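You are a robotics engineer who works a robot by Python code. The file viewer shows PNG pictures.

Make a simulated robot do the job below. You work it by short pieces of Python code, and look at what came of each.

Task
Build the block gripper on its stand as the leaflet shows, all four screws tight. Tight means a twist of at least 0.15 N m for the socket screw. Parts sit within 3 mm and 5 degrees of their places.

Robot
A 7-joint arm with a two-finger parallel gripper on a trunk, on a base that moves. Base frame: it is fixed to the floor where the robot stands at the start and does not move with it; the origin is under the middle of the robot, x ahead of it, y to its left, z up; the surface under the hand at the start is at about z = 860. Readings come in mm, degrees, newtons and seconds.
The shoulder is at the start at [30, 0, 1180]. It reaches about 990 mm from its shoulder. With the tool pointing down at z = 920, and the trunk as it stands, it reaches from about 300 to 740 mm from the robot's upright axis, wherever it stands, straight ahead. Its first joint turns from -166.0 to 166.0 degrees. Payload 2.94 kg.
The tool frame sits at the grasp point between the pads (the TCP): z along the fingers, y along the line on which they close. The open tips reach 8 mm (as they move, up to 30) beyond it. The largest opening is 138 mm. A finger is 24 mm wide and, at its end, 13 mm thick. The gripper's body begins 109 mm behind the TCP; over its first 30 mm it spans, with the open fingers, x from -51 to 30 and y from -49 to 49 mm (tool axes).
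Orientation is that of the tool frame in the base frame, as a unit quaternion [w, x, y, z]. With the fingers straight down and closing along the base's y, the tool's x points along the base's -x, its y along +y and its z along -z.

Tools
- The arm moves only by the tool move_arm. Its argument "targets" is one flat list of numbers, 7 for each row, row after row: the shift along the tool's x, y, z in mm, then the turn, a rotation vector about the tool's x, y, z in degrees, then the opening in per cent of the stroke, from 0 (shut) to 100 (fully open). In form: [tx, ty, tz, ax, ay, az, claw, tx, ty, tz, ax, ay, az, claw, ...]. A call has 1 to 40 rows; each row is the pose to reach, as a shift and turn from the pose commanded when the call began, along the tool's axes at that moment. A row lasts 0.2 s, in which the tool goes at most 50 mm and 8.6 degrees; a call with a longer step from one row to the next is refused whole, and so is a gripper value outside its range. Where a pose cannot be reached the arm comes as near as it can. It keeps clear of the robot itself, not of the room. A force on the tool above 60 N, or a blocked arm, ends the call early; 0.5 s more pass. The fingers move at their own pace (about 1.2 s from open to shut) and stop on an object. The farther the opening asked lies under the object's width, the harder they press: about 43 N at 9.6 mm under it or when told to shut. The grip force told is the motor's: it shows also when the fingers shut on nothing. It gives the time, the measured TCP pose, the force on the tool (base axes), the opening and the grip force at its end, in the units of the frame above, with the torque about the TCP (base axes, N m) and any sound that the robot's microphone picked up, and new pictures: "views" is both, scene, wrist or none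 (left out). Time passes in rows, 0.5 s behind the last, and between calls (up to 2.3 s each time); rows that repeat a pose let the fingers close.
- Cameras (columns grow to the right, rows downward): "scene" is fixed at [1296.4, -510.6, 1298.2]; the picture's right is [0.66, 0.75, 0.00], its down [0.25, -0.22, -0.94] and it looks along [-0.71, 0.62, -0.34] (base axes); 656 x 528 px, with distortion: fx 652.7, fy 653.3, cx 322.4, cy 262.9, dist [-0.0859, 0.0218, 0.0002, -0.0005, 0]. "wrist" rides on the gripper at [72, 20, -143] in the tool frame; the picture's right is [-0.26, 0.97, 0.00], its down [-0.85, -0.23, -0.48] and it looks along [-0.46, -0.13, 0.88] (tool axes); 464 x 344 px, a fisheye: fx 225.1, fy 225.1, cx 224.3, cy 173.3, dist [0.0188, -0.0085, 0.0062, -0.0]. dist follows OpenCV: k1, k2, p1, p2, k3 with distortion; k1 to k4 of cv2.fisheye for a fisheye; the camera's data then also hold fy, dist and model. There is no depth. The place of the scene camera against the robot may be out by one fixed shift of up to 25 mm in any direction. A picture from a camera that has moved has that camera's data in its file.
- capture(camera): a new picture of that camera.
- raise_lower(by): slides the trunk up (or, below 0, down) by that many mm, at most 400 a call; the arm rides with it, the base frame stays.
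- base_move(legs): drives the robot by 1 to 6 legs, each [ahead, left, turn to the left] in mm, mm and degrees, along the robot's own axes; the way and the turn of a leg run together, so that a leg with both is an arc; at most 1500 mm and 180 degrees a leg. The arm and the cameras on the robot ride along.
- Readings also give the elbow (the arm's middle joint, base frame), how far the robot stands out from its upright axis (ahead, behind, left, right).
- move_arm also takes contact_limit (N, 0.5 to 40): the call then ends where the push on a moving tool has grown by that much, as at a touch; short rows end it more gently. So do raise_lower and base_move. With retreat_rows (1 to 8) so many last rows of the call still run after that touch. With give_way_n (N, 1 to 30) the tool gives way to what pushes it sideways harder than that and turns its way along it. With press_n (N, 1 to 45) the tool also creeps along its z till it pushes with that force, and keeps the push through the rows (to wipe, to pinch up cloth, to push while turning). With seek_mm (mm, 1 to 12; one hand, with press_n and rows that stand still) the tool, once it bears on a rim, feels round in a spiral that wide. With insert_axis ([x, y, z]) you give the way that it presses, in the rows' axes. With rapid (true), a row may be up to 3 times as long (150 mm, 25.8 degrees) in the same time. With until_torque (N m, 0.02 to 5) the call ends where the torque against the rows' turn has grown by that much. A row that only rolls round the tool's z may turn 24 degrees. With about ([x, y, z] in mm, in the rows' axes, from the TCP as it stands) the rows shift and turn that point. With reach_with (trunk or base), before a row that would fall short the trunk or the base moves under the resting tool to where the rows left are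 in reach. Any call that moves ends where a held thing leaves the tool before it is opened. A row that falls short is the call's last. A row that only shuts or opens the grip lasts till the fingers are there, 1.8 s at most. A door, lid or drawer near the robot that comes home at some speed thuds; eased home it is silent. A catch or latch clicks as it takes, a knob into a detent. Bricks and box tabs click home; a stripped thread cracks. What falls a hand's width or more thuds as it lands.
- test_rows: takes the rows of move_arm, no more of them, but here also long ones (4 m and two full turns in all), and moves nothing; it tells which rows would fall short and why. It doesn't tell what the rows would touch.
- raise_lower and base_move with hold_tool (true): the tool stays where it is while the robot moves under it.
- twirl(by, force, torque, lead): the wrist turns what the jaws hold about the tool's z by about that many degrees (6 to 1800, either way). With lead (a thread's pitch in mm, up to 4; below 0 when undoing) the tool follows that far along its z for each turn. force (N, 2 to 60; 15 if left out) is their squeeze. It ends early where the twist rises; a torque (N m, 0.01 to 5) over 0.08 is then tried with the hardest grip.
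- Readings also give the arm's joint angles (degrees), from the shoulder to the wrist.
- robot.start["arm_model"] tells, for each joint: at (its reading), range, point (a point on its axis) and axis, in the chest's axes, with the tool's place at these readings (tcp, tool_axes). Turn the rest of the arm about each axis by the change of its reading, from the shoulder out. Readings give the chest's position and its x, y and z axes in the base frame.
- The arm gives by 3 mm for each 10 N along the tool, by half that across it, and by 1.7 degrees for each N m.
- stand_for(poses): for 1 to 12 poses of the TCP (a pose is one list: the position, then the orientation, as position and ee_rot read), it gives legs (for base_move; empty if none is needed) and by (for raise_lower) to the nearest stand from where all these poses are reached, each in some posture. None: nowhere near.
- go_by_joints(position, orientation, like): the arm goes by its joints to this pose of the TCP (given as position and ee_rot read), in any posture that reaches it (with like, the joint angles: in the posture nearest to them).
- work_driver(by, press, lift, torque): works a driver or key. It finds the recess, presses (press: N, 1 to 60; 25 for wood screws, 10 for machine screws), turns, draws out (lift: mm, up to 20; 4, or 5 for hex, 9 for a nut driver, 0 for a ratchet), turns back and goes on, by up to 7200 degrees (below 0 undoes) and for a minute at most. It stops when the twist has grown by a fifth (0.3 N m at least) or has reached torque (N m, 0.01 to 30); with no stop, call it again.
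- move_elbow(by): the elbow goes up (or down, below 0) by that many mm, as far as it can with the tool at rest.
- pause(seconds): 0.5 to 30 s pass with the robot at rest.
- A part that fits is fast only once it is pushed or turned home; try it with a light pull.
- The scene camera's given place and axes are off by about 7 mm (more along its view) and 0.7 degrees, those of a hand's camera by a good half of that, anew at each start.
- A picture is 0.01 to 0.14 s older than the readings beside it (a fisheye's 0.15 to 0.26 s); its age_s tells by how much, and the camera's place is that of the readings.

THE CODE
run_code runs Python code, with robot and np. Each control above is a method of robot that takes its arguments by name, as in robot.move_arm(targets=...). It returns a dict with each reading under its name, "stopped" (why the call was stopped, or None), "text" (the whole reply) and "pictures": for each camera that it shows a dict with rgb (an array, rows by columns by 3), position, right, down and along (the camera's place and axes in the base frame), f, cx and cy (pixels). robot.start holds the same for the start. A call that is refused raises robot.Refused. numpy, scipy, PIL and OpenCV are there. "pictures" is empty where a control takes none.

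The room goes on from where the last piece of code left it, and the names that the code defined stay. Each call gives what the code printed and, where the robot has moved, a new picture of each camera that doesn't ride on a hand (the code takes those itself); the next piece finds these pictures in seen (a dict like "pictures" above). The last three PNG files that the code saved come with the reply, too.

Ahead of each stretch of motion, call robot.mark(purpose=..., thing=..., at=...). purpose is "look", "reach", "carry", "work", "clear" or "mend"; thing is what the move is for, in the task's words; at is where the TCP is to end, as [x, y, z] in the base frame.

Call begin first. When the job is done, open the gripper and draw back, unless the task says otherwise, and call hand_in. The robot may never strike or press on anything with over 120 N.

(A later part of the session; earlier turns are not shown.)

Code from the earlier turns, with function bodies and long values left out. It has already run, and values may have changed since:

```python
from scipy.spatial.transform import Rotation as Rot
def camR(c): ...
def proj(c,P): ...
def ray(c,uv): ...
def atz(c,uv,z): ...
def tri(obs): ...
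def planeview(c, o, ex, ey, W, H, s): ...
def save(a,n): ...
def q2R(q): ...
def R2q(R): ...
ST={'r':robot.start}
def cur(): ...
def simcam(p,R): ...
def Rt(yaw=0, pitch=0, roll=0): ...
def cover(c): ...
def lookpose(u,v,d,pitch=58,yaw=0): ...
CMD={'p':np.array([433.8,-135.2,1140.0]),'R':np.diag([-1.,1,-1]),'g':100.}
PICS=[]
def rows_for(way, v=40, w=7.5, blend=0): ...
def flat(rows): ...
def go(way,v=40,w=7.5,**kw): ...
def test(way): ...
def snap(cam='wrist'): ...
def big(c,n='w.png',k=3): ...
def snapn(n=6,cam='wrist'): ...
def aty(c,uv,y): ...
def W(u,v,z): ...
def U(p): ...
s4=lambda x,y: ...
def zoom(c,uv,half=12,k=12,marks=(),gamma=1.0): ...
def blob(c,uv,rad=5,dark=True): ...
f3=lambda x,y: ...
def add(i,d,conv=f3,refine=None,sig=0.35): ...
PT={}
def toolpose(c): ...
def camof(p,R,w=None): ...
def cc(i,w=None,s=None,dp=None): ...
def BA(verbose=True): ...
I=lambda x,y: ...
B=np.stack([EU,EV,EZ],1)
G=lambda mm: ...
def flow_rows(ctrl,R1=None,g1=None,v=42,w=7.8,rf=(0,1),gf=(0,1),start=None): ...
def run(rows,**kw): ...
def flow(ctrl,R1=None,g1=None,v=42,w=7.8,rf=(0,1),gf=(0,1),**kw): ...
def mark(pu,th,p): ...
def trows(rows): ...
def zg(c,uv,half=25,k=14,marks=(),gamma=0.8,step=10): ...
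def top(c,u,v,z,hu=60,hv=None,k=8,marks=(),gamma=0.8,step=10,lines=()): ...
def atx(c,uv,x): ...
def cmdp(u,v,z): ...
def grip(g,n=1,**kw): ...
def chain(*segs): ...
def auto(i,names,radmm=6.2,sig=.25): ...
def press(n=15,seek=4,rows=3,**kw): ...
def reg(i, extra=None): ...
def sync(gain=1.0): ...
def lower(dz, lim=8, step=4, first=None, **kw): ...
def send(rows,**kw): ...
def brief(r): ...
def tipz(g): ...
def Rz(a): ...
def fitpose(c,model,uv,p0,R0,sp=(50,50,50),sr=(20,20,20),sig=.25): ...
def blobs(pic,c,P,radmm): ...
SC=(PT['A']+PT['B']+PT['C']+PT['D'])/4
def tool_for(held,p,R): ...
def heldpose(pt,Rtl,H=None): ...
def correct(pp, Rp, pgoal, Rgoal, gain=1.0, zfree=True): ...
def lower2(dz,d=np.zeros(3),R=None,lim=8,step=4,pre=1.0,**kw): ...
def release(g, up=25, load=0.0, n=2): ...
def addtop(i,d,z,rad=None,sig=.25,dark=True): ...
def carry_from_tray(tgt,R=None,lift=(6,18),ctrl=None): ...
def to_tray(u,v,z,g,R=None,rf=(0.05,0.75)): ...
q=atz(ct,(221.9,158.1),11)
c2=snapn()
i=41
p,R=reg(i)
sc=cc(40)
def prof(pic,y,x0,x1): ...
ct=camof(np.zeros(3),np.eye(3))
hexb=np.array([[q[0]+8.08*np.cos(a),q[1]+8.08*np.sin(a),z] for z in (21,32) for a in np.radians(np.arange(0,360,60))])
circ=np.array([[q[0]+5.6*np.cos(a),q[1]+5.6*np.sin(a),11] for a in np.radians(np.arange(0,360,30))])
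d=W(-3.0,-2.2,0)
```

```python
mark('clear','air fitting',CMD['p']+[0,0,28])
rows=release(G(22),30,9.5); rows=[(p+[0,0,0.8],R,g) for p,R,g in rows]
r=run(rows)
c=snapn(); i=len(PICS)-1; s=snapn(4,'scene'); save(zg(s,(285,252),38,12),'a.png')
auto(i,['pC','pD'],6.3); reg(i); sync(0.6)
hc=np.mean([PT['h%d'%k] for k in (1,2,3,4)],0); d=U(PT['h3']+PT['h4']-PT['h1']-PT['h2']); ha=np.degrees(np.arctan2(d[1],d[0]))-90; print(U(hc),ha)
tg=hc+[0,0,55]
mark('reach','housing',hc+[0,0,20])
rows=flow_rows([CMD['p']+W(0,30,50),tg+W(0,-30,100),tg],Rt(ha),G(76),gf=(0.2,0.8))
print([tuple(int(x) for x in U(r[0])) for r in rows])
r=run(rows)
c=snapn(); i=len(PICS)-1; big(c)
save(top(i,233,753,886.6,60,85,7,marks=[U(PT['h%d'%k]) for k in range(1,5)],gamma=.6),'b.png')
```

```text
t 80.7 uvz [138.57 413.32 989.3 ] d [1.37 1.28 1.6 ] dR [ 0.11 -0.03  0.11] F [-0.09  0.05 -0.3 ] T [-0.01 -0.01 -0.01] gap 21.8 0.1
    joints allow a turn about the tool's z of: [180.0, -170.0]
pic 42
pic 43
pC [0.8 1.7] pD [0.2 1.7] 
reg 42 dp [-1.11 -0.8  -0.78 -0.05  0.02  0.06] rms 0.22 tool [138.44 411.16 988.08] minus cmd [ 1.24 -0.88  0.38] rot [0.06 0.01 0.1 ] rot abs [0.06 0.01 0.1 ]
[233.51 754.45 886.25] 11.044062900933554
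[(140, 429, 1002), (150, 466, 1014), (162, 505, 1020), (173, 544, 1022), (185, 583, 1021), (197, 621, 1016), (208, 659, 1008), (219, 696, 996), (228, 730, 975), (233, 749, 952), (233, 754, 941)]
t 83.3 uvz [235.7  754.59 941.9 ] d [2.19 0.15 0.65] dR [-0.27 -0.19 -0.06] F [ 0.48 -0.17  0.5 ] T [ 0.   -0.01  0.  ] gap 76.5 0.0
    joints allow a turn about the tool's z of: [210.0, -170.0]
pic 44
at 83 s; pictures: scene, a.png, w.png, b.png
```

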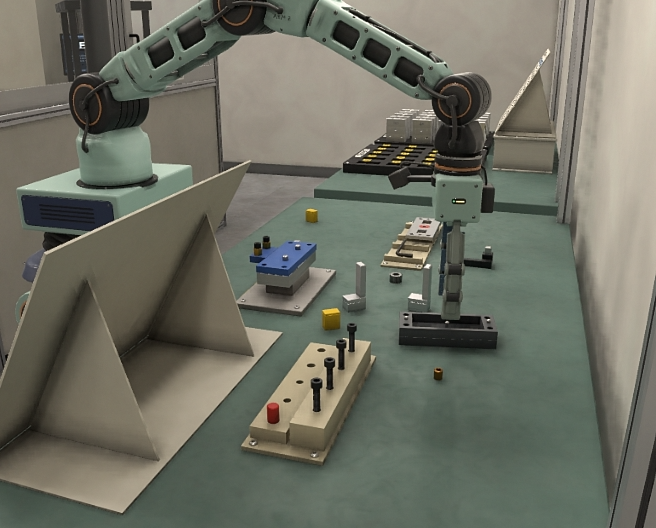

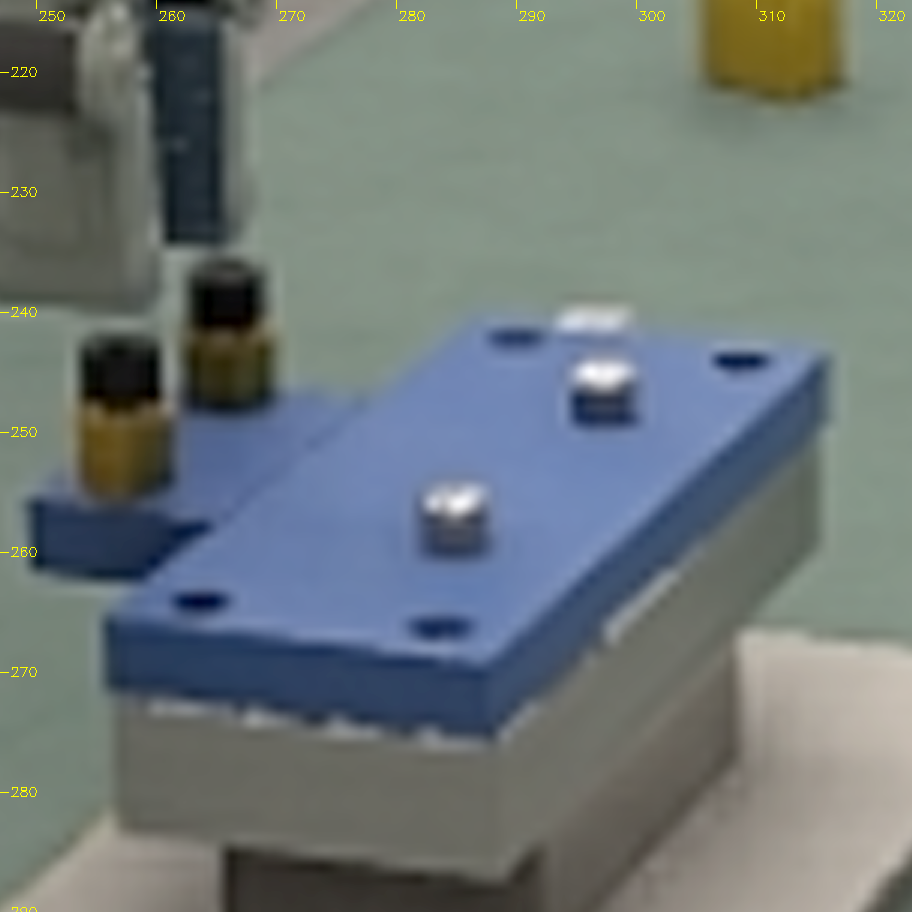

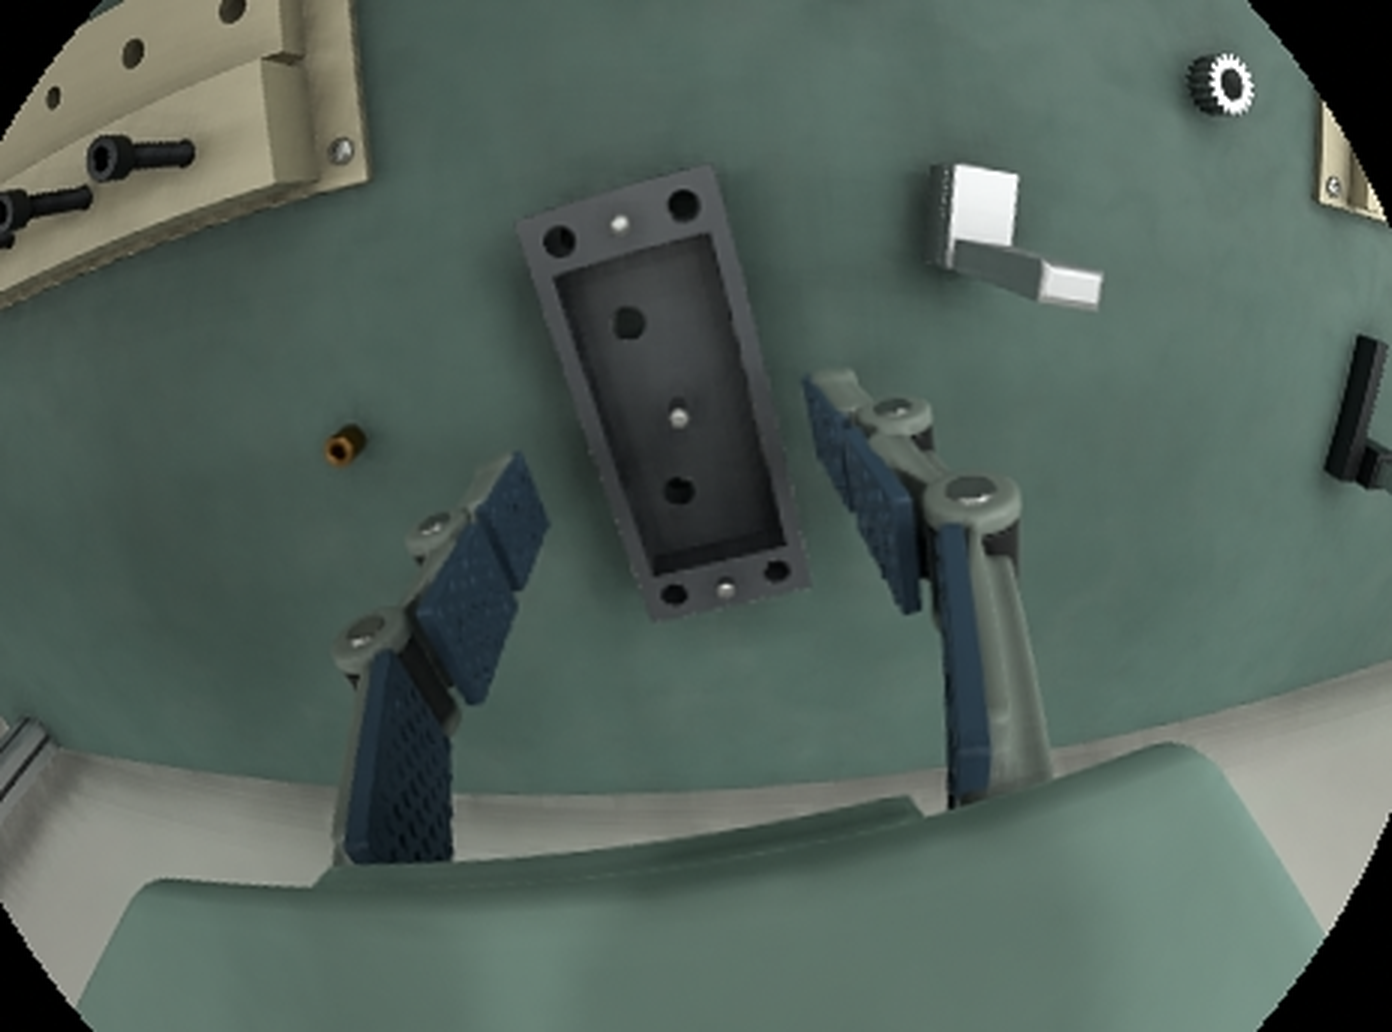

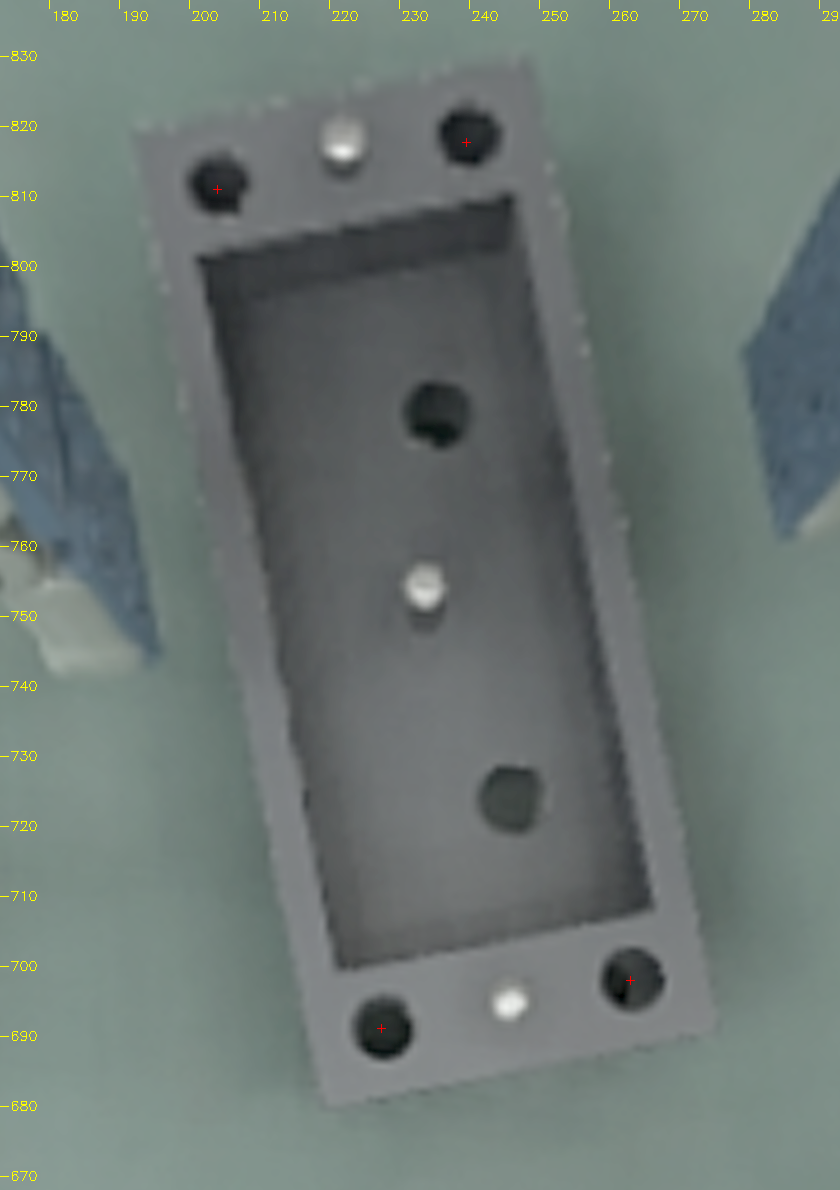

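```python
auto(44,['h1','h2','h3','h4','hd1','hd2'],6.0,.25)
add(44,dict(hp1=(619,224),hp2=(726,590),hax=(679,417),bush=(338,451),pin=(1232,84),tBL=(341,151),s1t=(101,159),d2b=(133,53),kBR=(1333,186)),sig=.45)
BA(False)
hc=np.mean([PT['h%d'%k] for k in (1,2,3,4)],0); print(U(hc))
for n in ['hax','hd1','hd2','hp1','hp2','bush','pin']: print(n,U(PT[n]))
reg(44); sync(0.8)
tg=hc.copy(); tg[2]=906
r=run(flow_rows([tg+[0,0,15],tg],Rt(ha),G(68),v=16)+[(tg,Rt(ha),G(44))])
c=snapn(); i=len(PICS)-1; big(c)
```

```text
h1 [-0.4  0.2] h2 [-0.3  0.1] h3 [-0.3  0.7] h4 [-0.1  0.7] hd1 [-0.5  0.6] hd2 [-0.5  0.4] 
w [-5.2  -0.38  4.11  0.05 -0.04  0.19] sd [0.31 0.27 0.4  0.06 0.07 0.05]
s [  9.51 -19.25  -0.2   -0.24  -0.07  -0.23]
[233.61 754.39 886.64]
hax [233.53 754.37 884.57]
hd1 [247.16 726.4  871.52]
hd2 [235.81 785.38 872.15]
hp1 [245.11 694.58 889.91]
hp2 [221.76 814.44 890.55]
bush [357.15 759.61 870.8 ]
pin [ 25.58 634.84 870.64]
reg 44 dp [-0.23  0.03 -0.58 -0.01 -0.   -0.02] rms 0.18 tool [235.92 754.17 940.84] minus cmd [ 2.41 -0.28 -0.41] rot [-0.21 -0.08 -0.17] rot abs [-0.22 -0.06 10.87]
t 85.0 uvz [233.69 755.34 906.  ] d [0.08 0.95 0.  ] dR [ 0.49  0.15 -0.06] F [-0.64 -0.67  0.5 ] T [-0.15  0.14  0.04] gap 58.4 42.7
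    joints allow a turn about the tool's z of: [220.0, -170.0]
pic 45
at 85 s; pictures: scene, w.png
```

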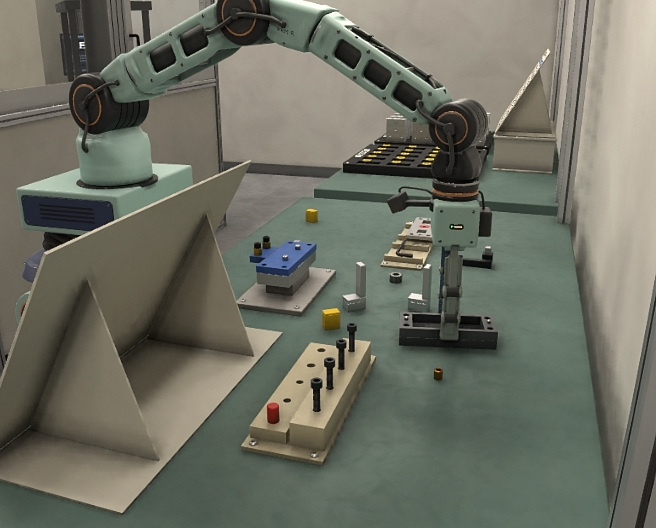

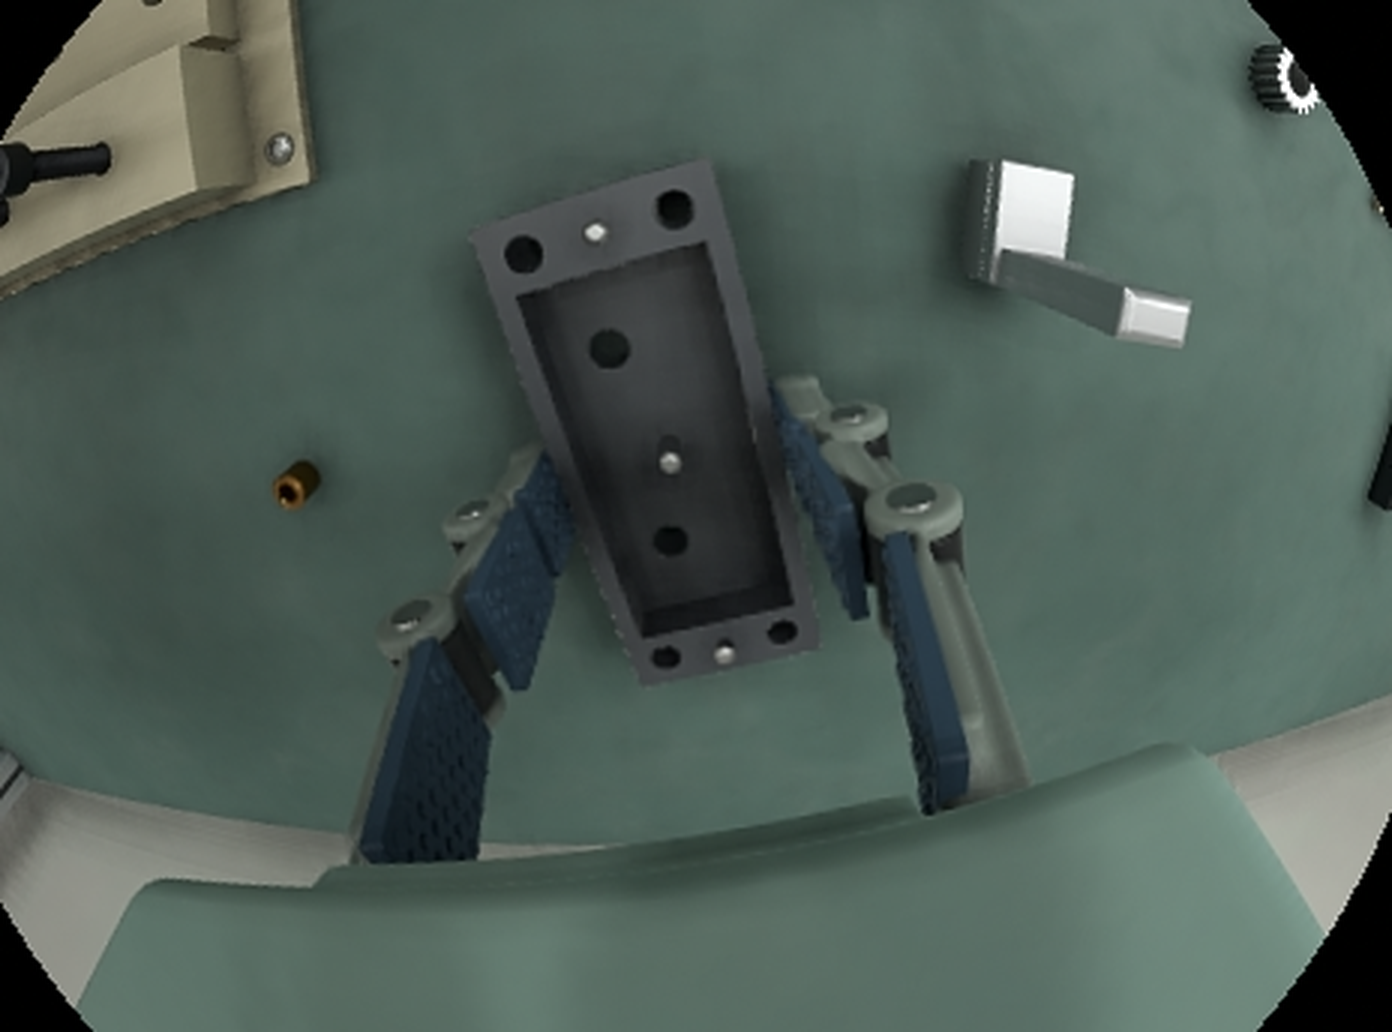

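```python
HS=np.array([(61,18,0),(61,-18,0),(-61,18,0),(-61,-18,0),(30,8,-15),(-30,8,-15)],float)
c=cc(45); pt,Rtl=c['tool']
uvH=[blob(PICS[45],f3(*x),rr) for x,rr in [((523,254),8),((675,208),8),((666,657),6),((782,632),6),((610,348),8.5),((671,540),7)]]
pp,Rp=fitpose(c,HS,uvH,hc,B@Rz(ha-90),sp=(5,5,1.5),sr=(.4,.4,3))
HELD=(Rtl.T@(pp-pt),Rtl.T@Rp); print(HELD[0],np.degrees(Rot.from_matrix(HELD[1]).as_rotvec()))
GC=W(122.0,460.6,0)
tg,Rg=tool_for(HELD,GC+[0,0,967],B); print(U(tg),U(np.degrees(Rot.from_matrix(Rg@Rt(90).T).as_rotvec())))
sync(0.6); p=CMD['p']
rows=[(p+[0,0,6],CMD['R'],CMD['g'])]
rows+=flow_rows([p+[0,0,170],tg+W(10,70,70),tg+[0,0,40],tg],Rg,rf=(0.15,0.85),v=36,start=rows[-1])
print([tuple(int(x) for x in U(r[0])) for r in rows])
mark('carry','housing',tg-[0,0,14])
r=run(rows)
c=snapn(); i=len(PICS)-1; big(c); s=snapn(4,'scene'); save(zg(s,(285,250),45,12,gamma=.65),'b.png')
```

```text
fit d [-0.94  0.54  0.43  0.15 -0.05 -0.07] rms 0.07
[ 0.17 -0.09 18.95] [-179.75    0.06    0.8 ]
[122.   460.59 985.95] [-0.24  0.51 -0.04]
[(233, 755, 912), (233, 753, 931), (228, 743, 965), (222, 728, 989), (213, 709, 1006), (204, 686, 1020), (194, 662, 1029), (183, 637, 1035), (173, 612, 1039), (163, 586, 1040), (153, 560, 1038), (144, 534, 1035), (135, 508, 1028), (126, 480, 1015), (122, 462, 996), (121, 460, 985)]
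t 88.7 uvz [121.69 460.15 985.4 ] d [-0.3  -0.44 -0.55] dR [ 0.07 -0.21 -0.26] F [ 1.   0.1 -4.3] T [ 0.02  0.01 -0.01] gap 57.6 42.7
    joints allow a turn about the tool's z of: [330.0, -140.0]
pic 46
pic 47
at 89 s; pictures: scene, w.png, b.png
```

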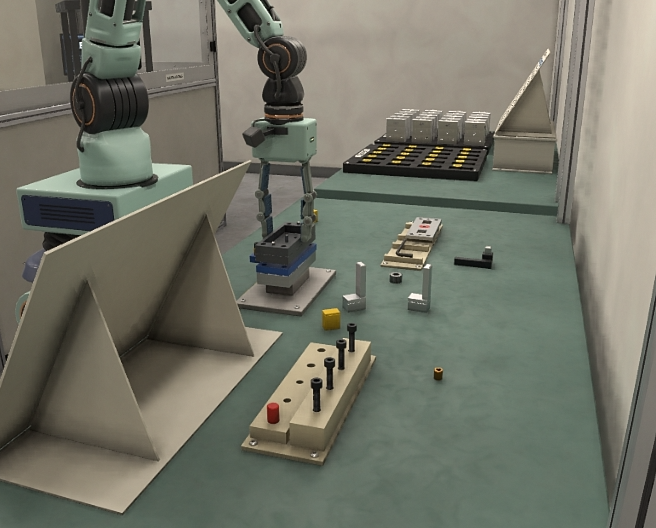

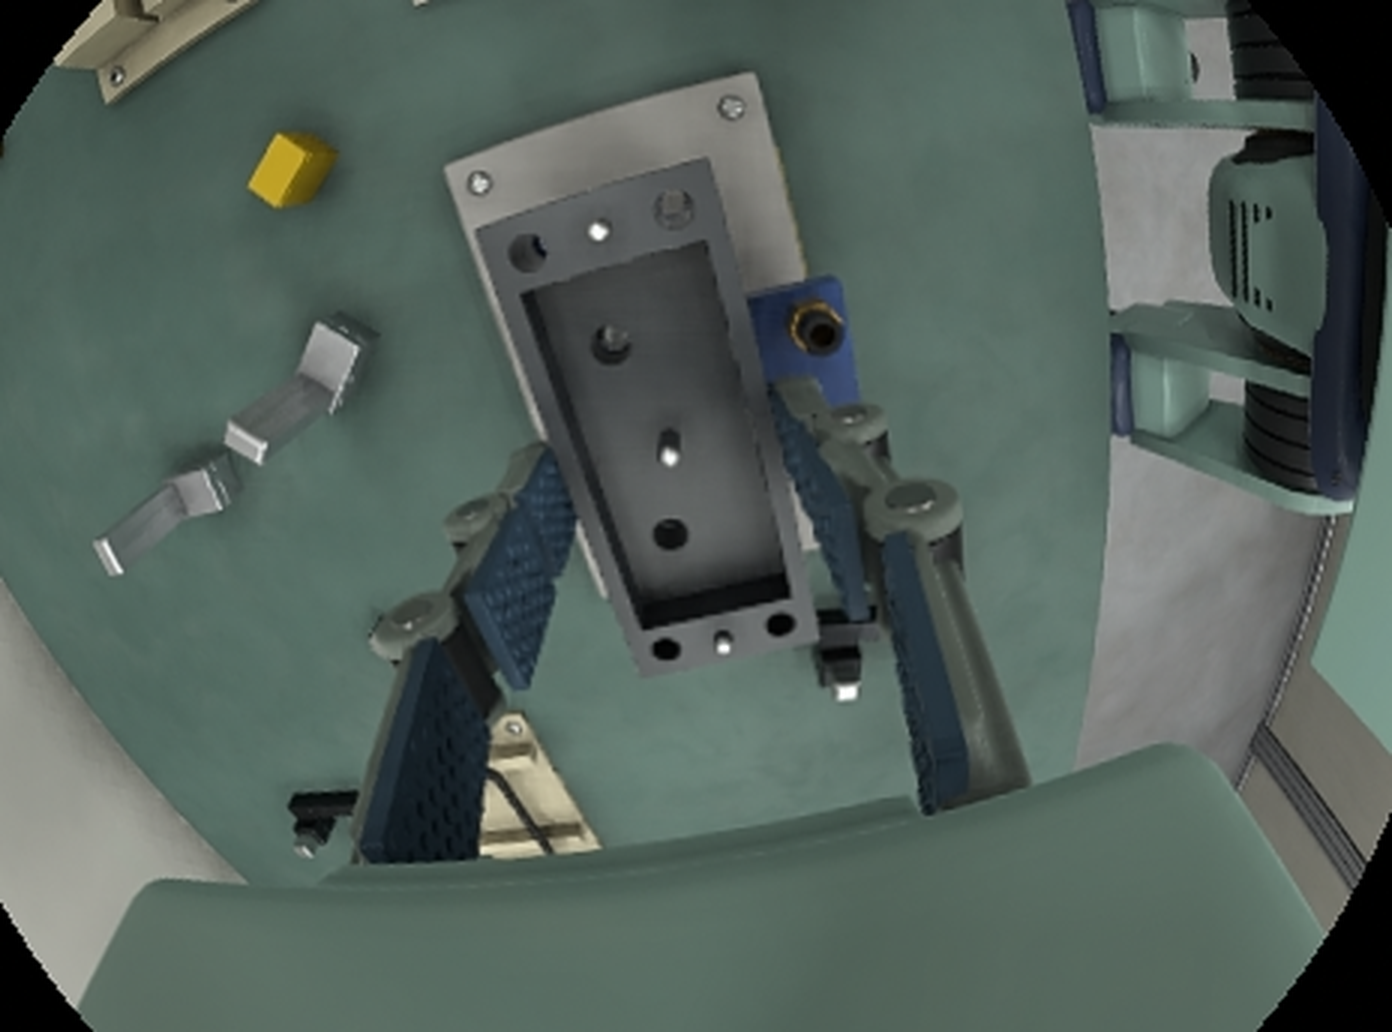

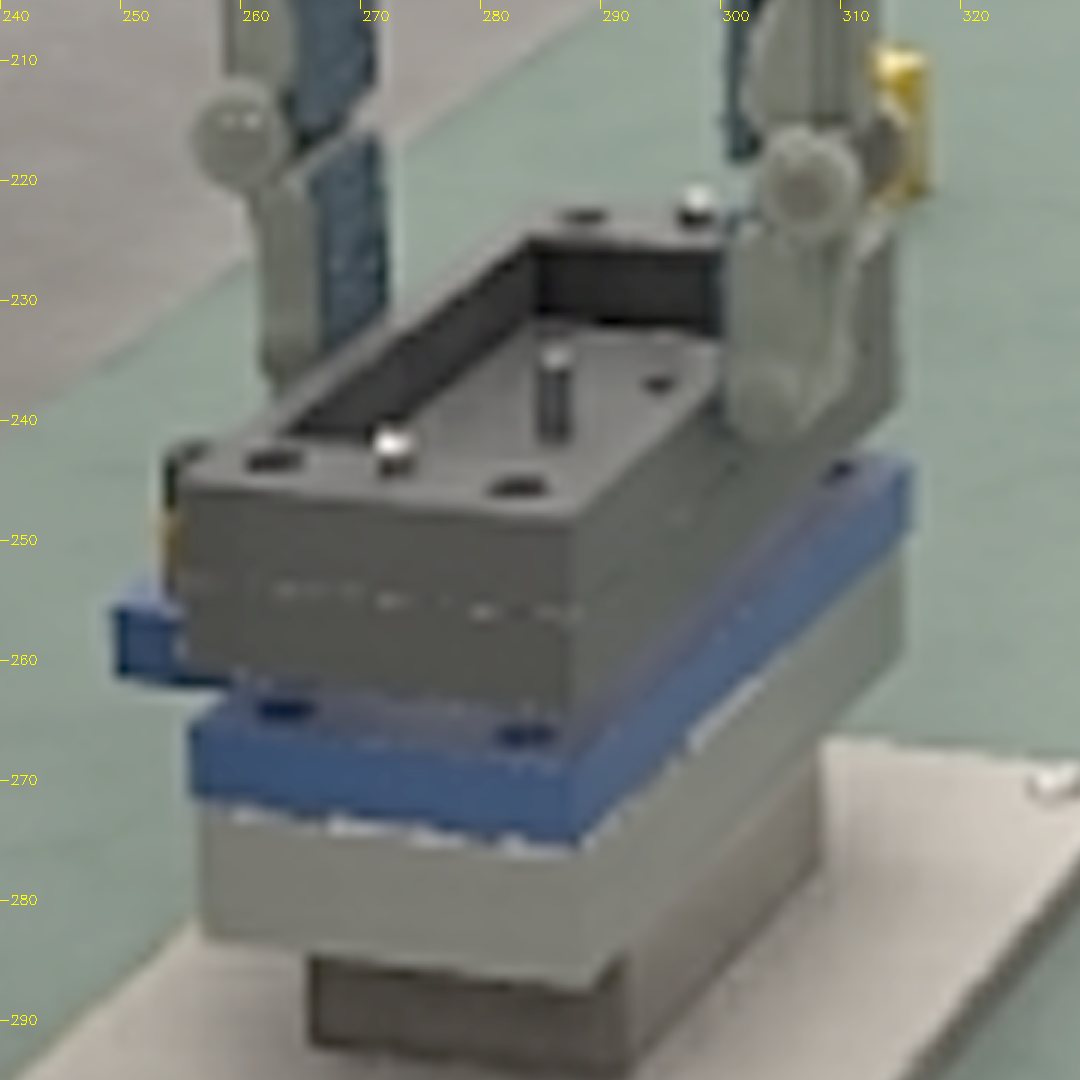

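```python
add(46,dict(BR=(479,183),FR=(732,107),tBL=(117,76),kFR=(514,727)),sig=.45)
pt,Rtl=reg(46)
uvH=[f3(*x) for x in [(527,253),(674,208),(666,649),(779,624),(611,344),(670,534)]]
save(np.hstack([zg(PICS[46],(200,90),38,9,uvH,.6),zg(PICS[46],(240,195),38,9,uvH,.6)]),'a.png')
uvH[2:4]=[blob(PICS[46],x,6) for x in uvH[2:4]]; uvH[5]=blob(PICS[46],uvH[5],7)
p0,R0=heldpose(pt,Rtl)
pp,Rp=fitpose(cc(46),HS,uvH,p0,R0,sp=(5,5,5),sr=(.6,2,1))
print(U(pp),U(np.degrees(Rot.from_matrix(Rp@B.T).as_rotvec())))
sc=cc(47); print(proj(sc,pp+HS[:4]@Rp.T))
print(proj(sc,np.array([PT[n] for n in 'BADC'])))
```

```text
reg 46 dp [-0.2   0.03 -0.06 -0.03 -0.02  0.04] rms 0.23 tool [121.81 460.06 985.85] minus cmd [-0.19 -0.53 -0.1 ] rot [ 0.06 -0.24 -0.22] rot abs [ 0.07  0.36 89.74]
part at [121.89 460.09 966.9 ] rot [ 0.06 -0.24 -0.22]
fit d [ 0.04 -0.03 -3.76 -0.16  0.07 -0.02] rms 0.16
[121.94 460.06 963.14] [-0.1  -0.17 -0.25]
[[283.37 244.44]
 [262.97 242.38]
 [307.54 224.3 ]
 [288.8  222.61]]
[[284.4  273.14]
 [264.28 271.03]
 [308.06 250.55]
 [289.46 248.54]]
at 89 s; pictures: a.png
```

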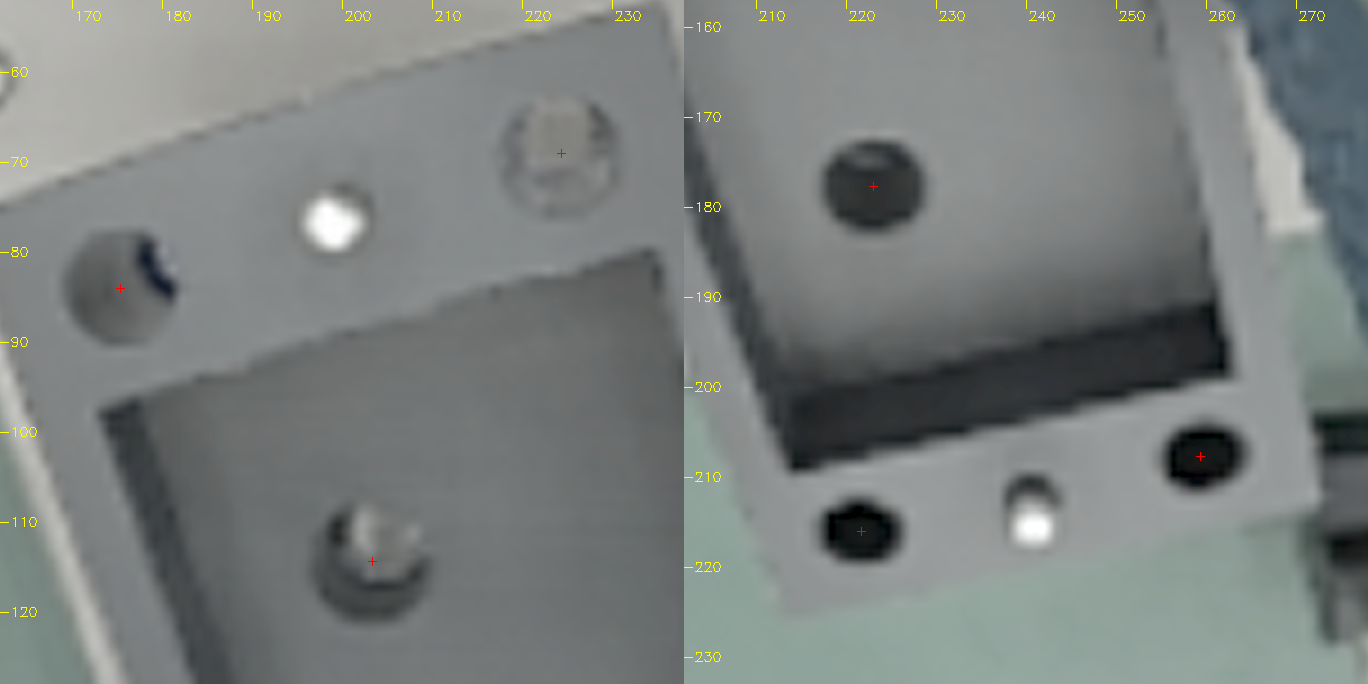

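```python
HELD=(Rtl.T@(pp-pt),Rtl.T@Rp)
mark('work','housing',CMD['p']-[0,0,10])
p=CMD['p']+W(0.3,0.4,0)
r=send([(p,CMD['R'],CMD['g'])]*7,press_n=7)
c=snapn(); i=len(PICS)-1; big(c); s=snapn(4,'scene'); save(zg(s,(285,255),45,12,gamma=.65),'b.png')
```

```text
t 90.3 uvz [122.51 461.29 977.5 ] d [ 0.28  0.34 -0.  ] dR [ 0.17 -0.15 -0.26] F [-0.71 -1.56  2.8 ] T [0.13 0.37 0.1 ] gap 57.6 43.0
    mean force: [0.05, 0.67, -0.59] / joints allow a turn about the tool's z of: [330.0, -140.0]
pic 48
pic 49
at 90 s; pictures: scene, w.png, b.png
```

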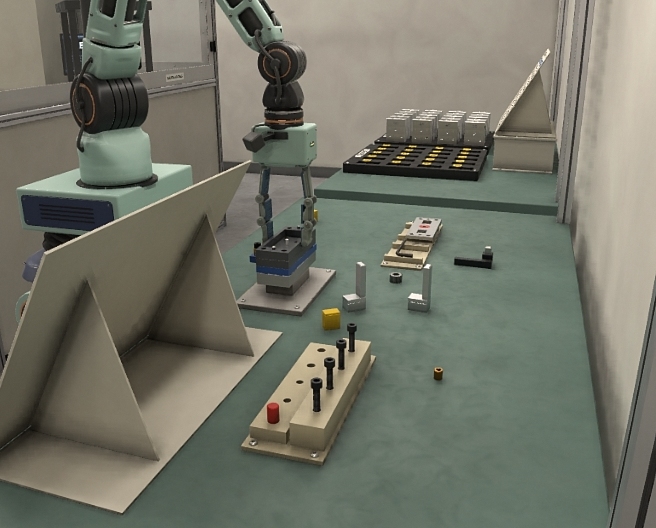

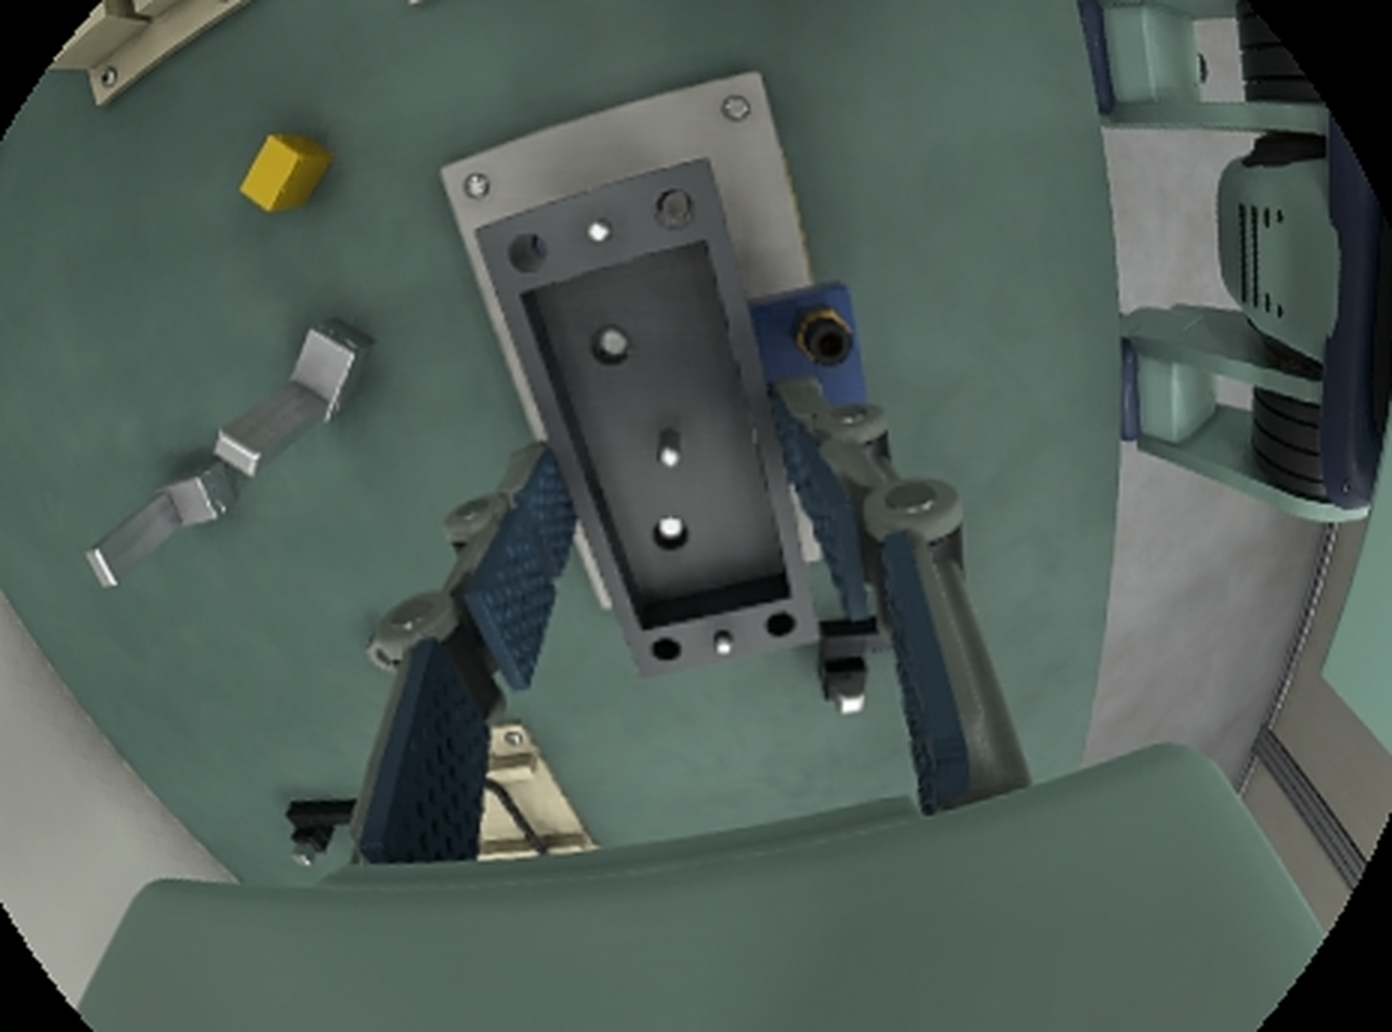

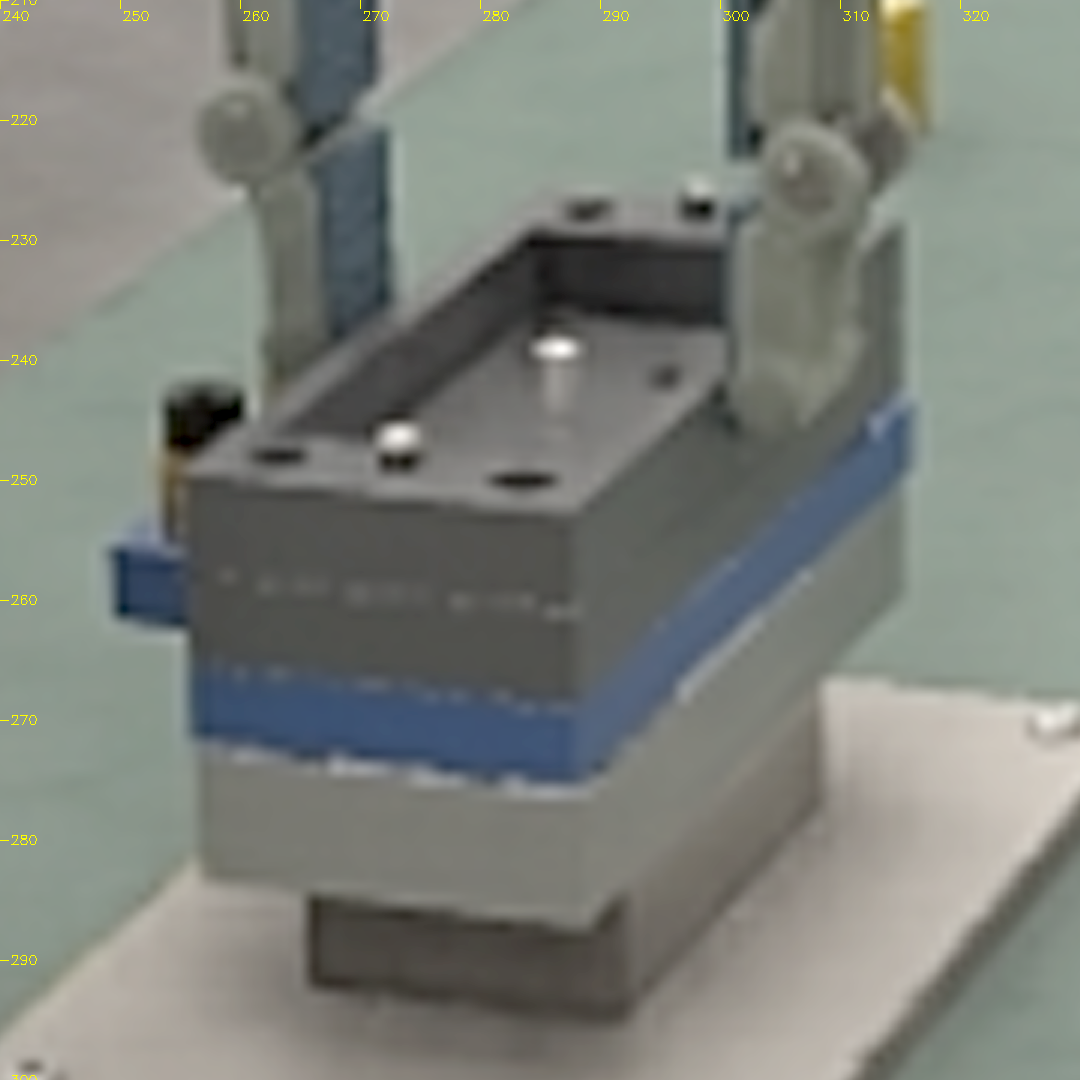

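```python
add(48,dict(BR=(476,185),FR=(736,107),tBL=(109,76),kFR=(513,738)),sig=.45)
pt,Rtl=reg(48); pp,Rp=heldpose(pt,Rtl)
sc=cc(49)
for n,uv in dict(A=(263.2,248.0),B=(283.5,250.0),C=(288.9,227.6)).items():
    b=blob(PICS[49],uv,2.9); z=np.linspace(945,960,151); P=proj(sc,np.array([np.r_[PT[n][:2],zz] for zz in z])); k=np.argmin(np.abs(P[:,1]-b[1])); print(n,b,z[k],b[0]-P[k,0])
print(U(SC))
```

```text
reg 48 dp [-0.9  -0.11  0.22 -0.05 -0.03  0.05] rms 0.38 tool [122.69 460.72 977.82] minus cmd [ 0.47 -0.24  0.32] rot [ 0.15 -0.29 -0.21] rot abs [ 0.09  0.25 89.75]
part at [122.85 460.75 955.12] rot [-0.01 -0.23 -0.23]
A [263.63 247.18] 955.3 0.17018677994968812
B [283.54 250.67] 952.8 -0.33115959477555634
C [288.79 229.5 ] 950.2 -0.280702180581784
[122.56 460.62 913.35]
at 90 s; pictures: none, as the robot has not moved
```

```python
mark('clear','housing',CMD['p']+[0,0,22])
r=run(release(G(66),22,2.8))
c=snapn(); i=len(PICS)-1; s=snapn(4,'scene'); sync(0.6)
save(top(i,122.5,455,954,90,55,7,gamma=.6),'b.png')
tg=PT['bush']+[0,0,48]
mark('reach','bushing',PT['bush']+[0,0,20])
rows=flow_rows([CMD['p']+W(-10,60,50),W(170,740,1030),tg+W(-10,0,80),tg],Rt(0),G(24),rf=(0.05,0.8),gf=(0.15,0.7))
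print([tuple(int(x) for x in U(r[0])) for r in rows]); trows(rows)
```

```text
t 91.7 uvz [120.99 459.17 999.3 ] d [-1.24 -1.78 -0.2 ] dR [ 0.23 -0.25  0.41] F [-0.17 -0.48 -0.2 ] T [-0.01 -0.02  0.01] gap 66.8 0.0
    joints allow a turn about the tool's z of: [330.0, -140.0]
pic 50
pic 51
[(120, 479, 1010), (123, 506, 1019), (130, 534, 1024), (139, 561, 1026), (151, 587, 1027), (164, 613, 1026), (179, 637, 1024), (196, 660, 1020), (215, 681, 1016), (236, 700, 1010), (258, 717, 1002), (280, 732, 992), (305, 745, 979), (337, 756, 955), (354, 759, 930), (357, 759, 918)]
every row is in reach
at 92 s; pictures: scene, b.png
```

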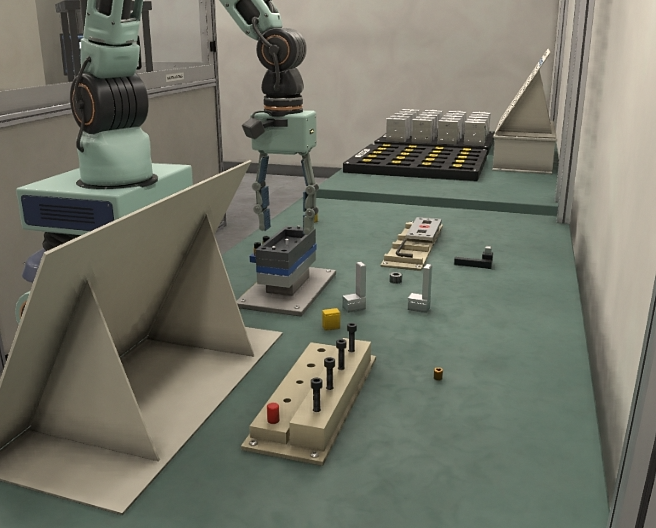

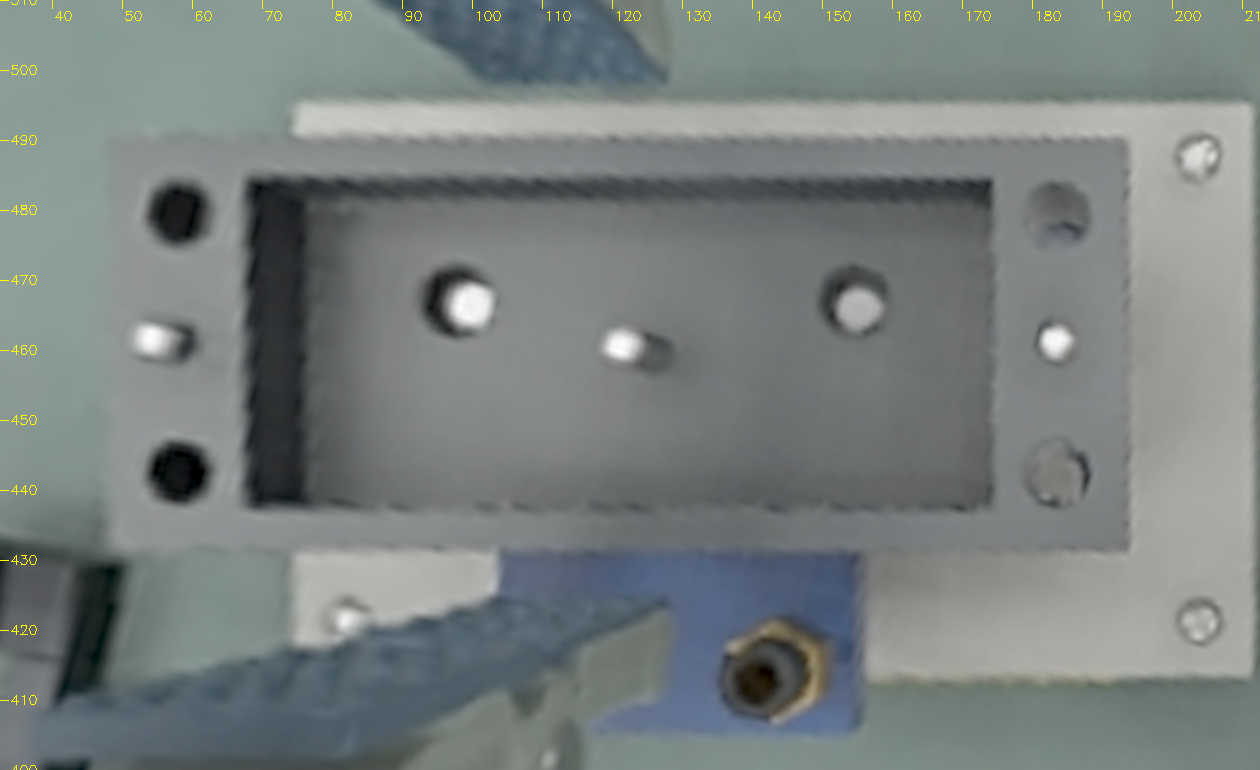

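```python
s=snapn(4,'scene')
save(np.hstack([zg(PICS[49],(285,255),38,9,gamma=.65),zg(s,(285,255),38,9,gamma=.65)]),'a.png')
c2=snapn(); print(c2['position'],PICS[50]['position'],cc(50)['position'],ST['r']['position'])
big(c2)
for j in (50,53): print([blob(PICS[j],proj(cc(j),W(u,v,954)),6).round(2) for u,v in ((58,479.5),(58,442.5))])
```

```text
pic 52
pic 53
[ 477.5   61.6 1140.3] [ 477.5   61.6 1140.3] [ 474.59   66.55 1137.06] [455.4, 134.5, 999.3]
[array([220.06, 204.75]), array([256.03, 196.84])]
[array([220.06, 204.75]), array([256.03, 196.84])]
at 92 s; pictures: a.png, w.png
```

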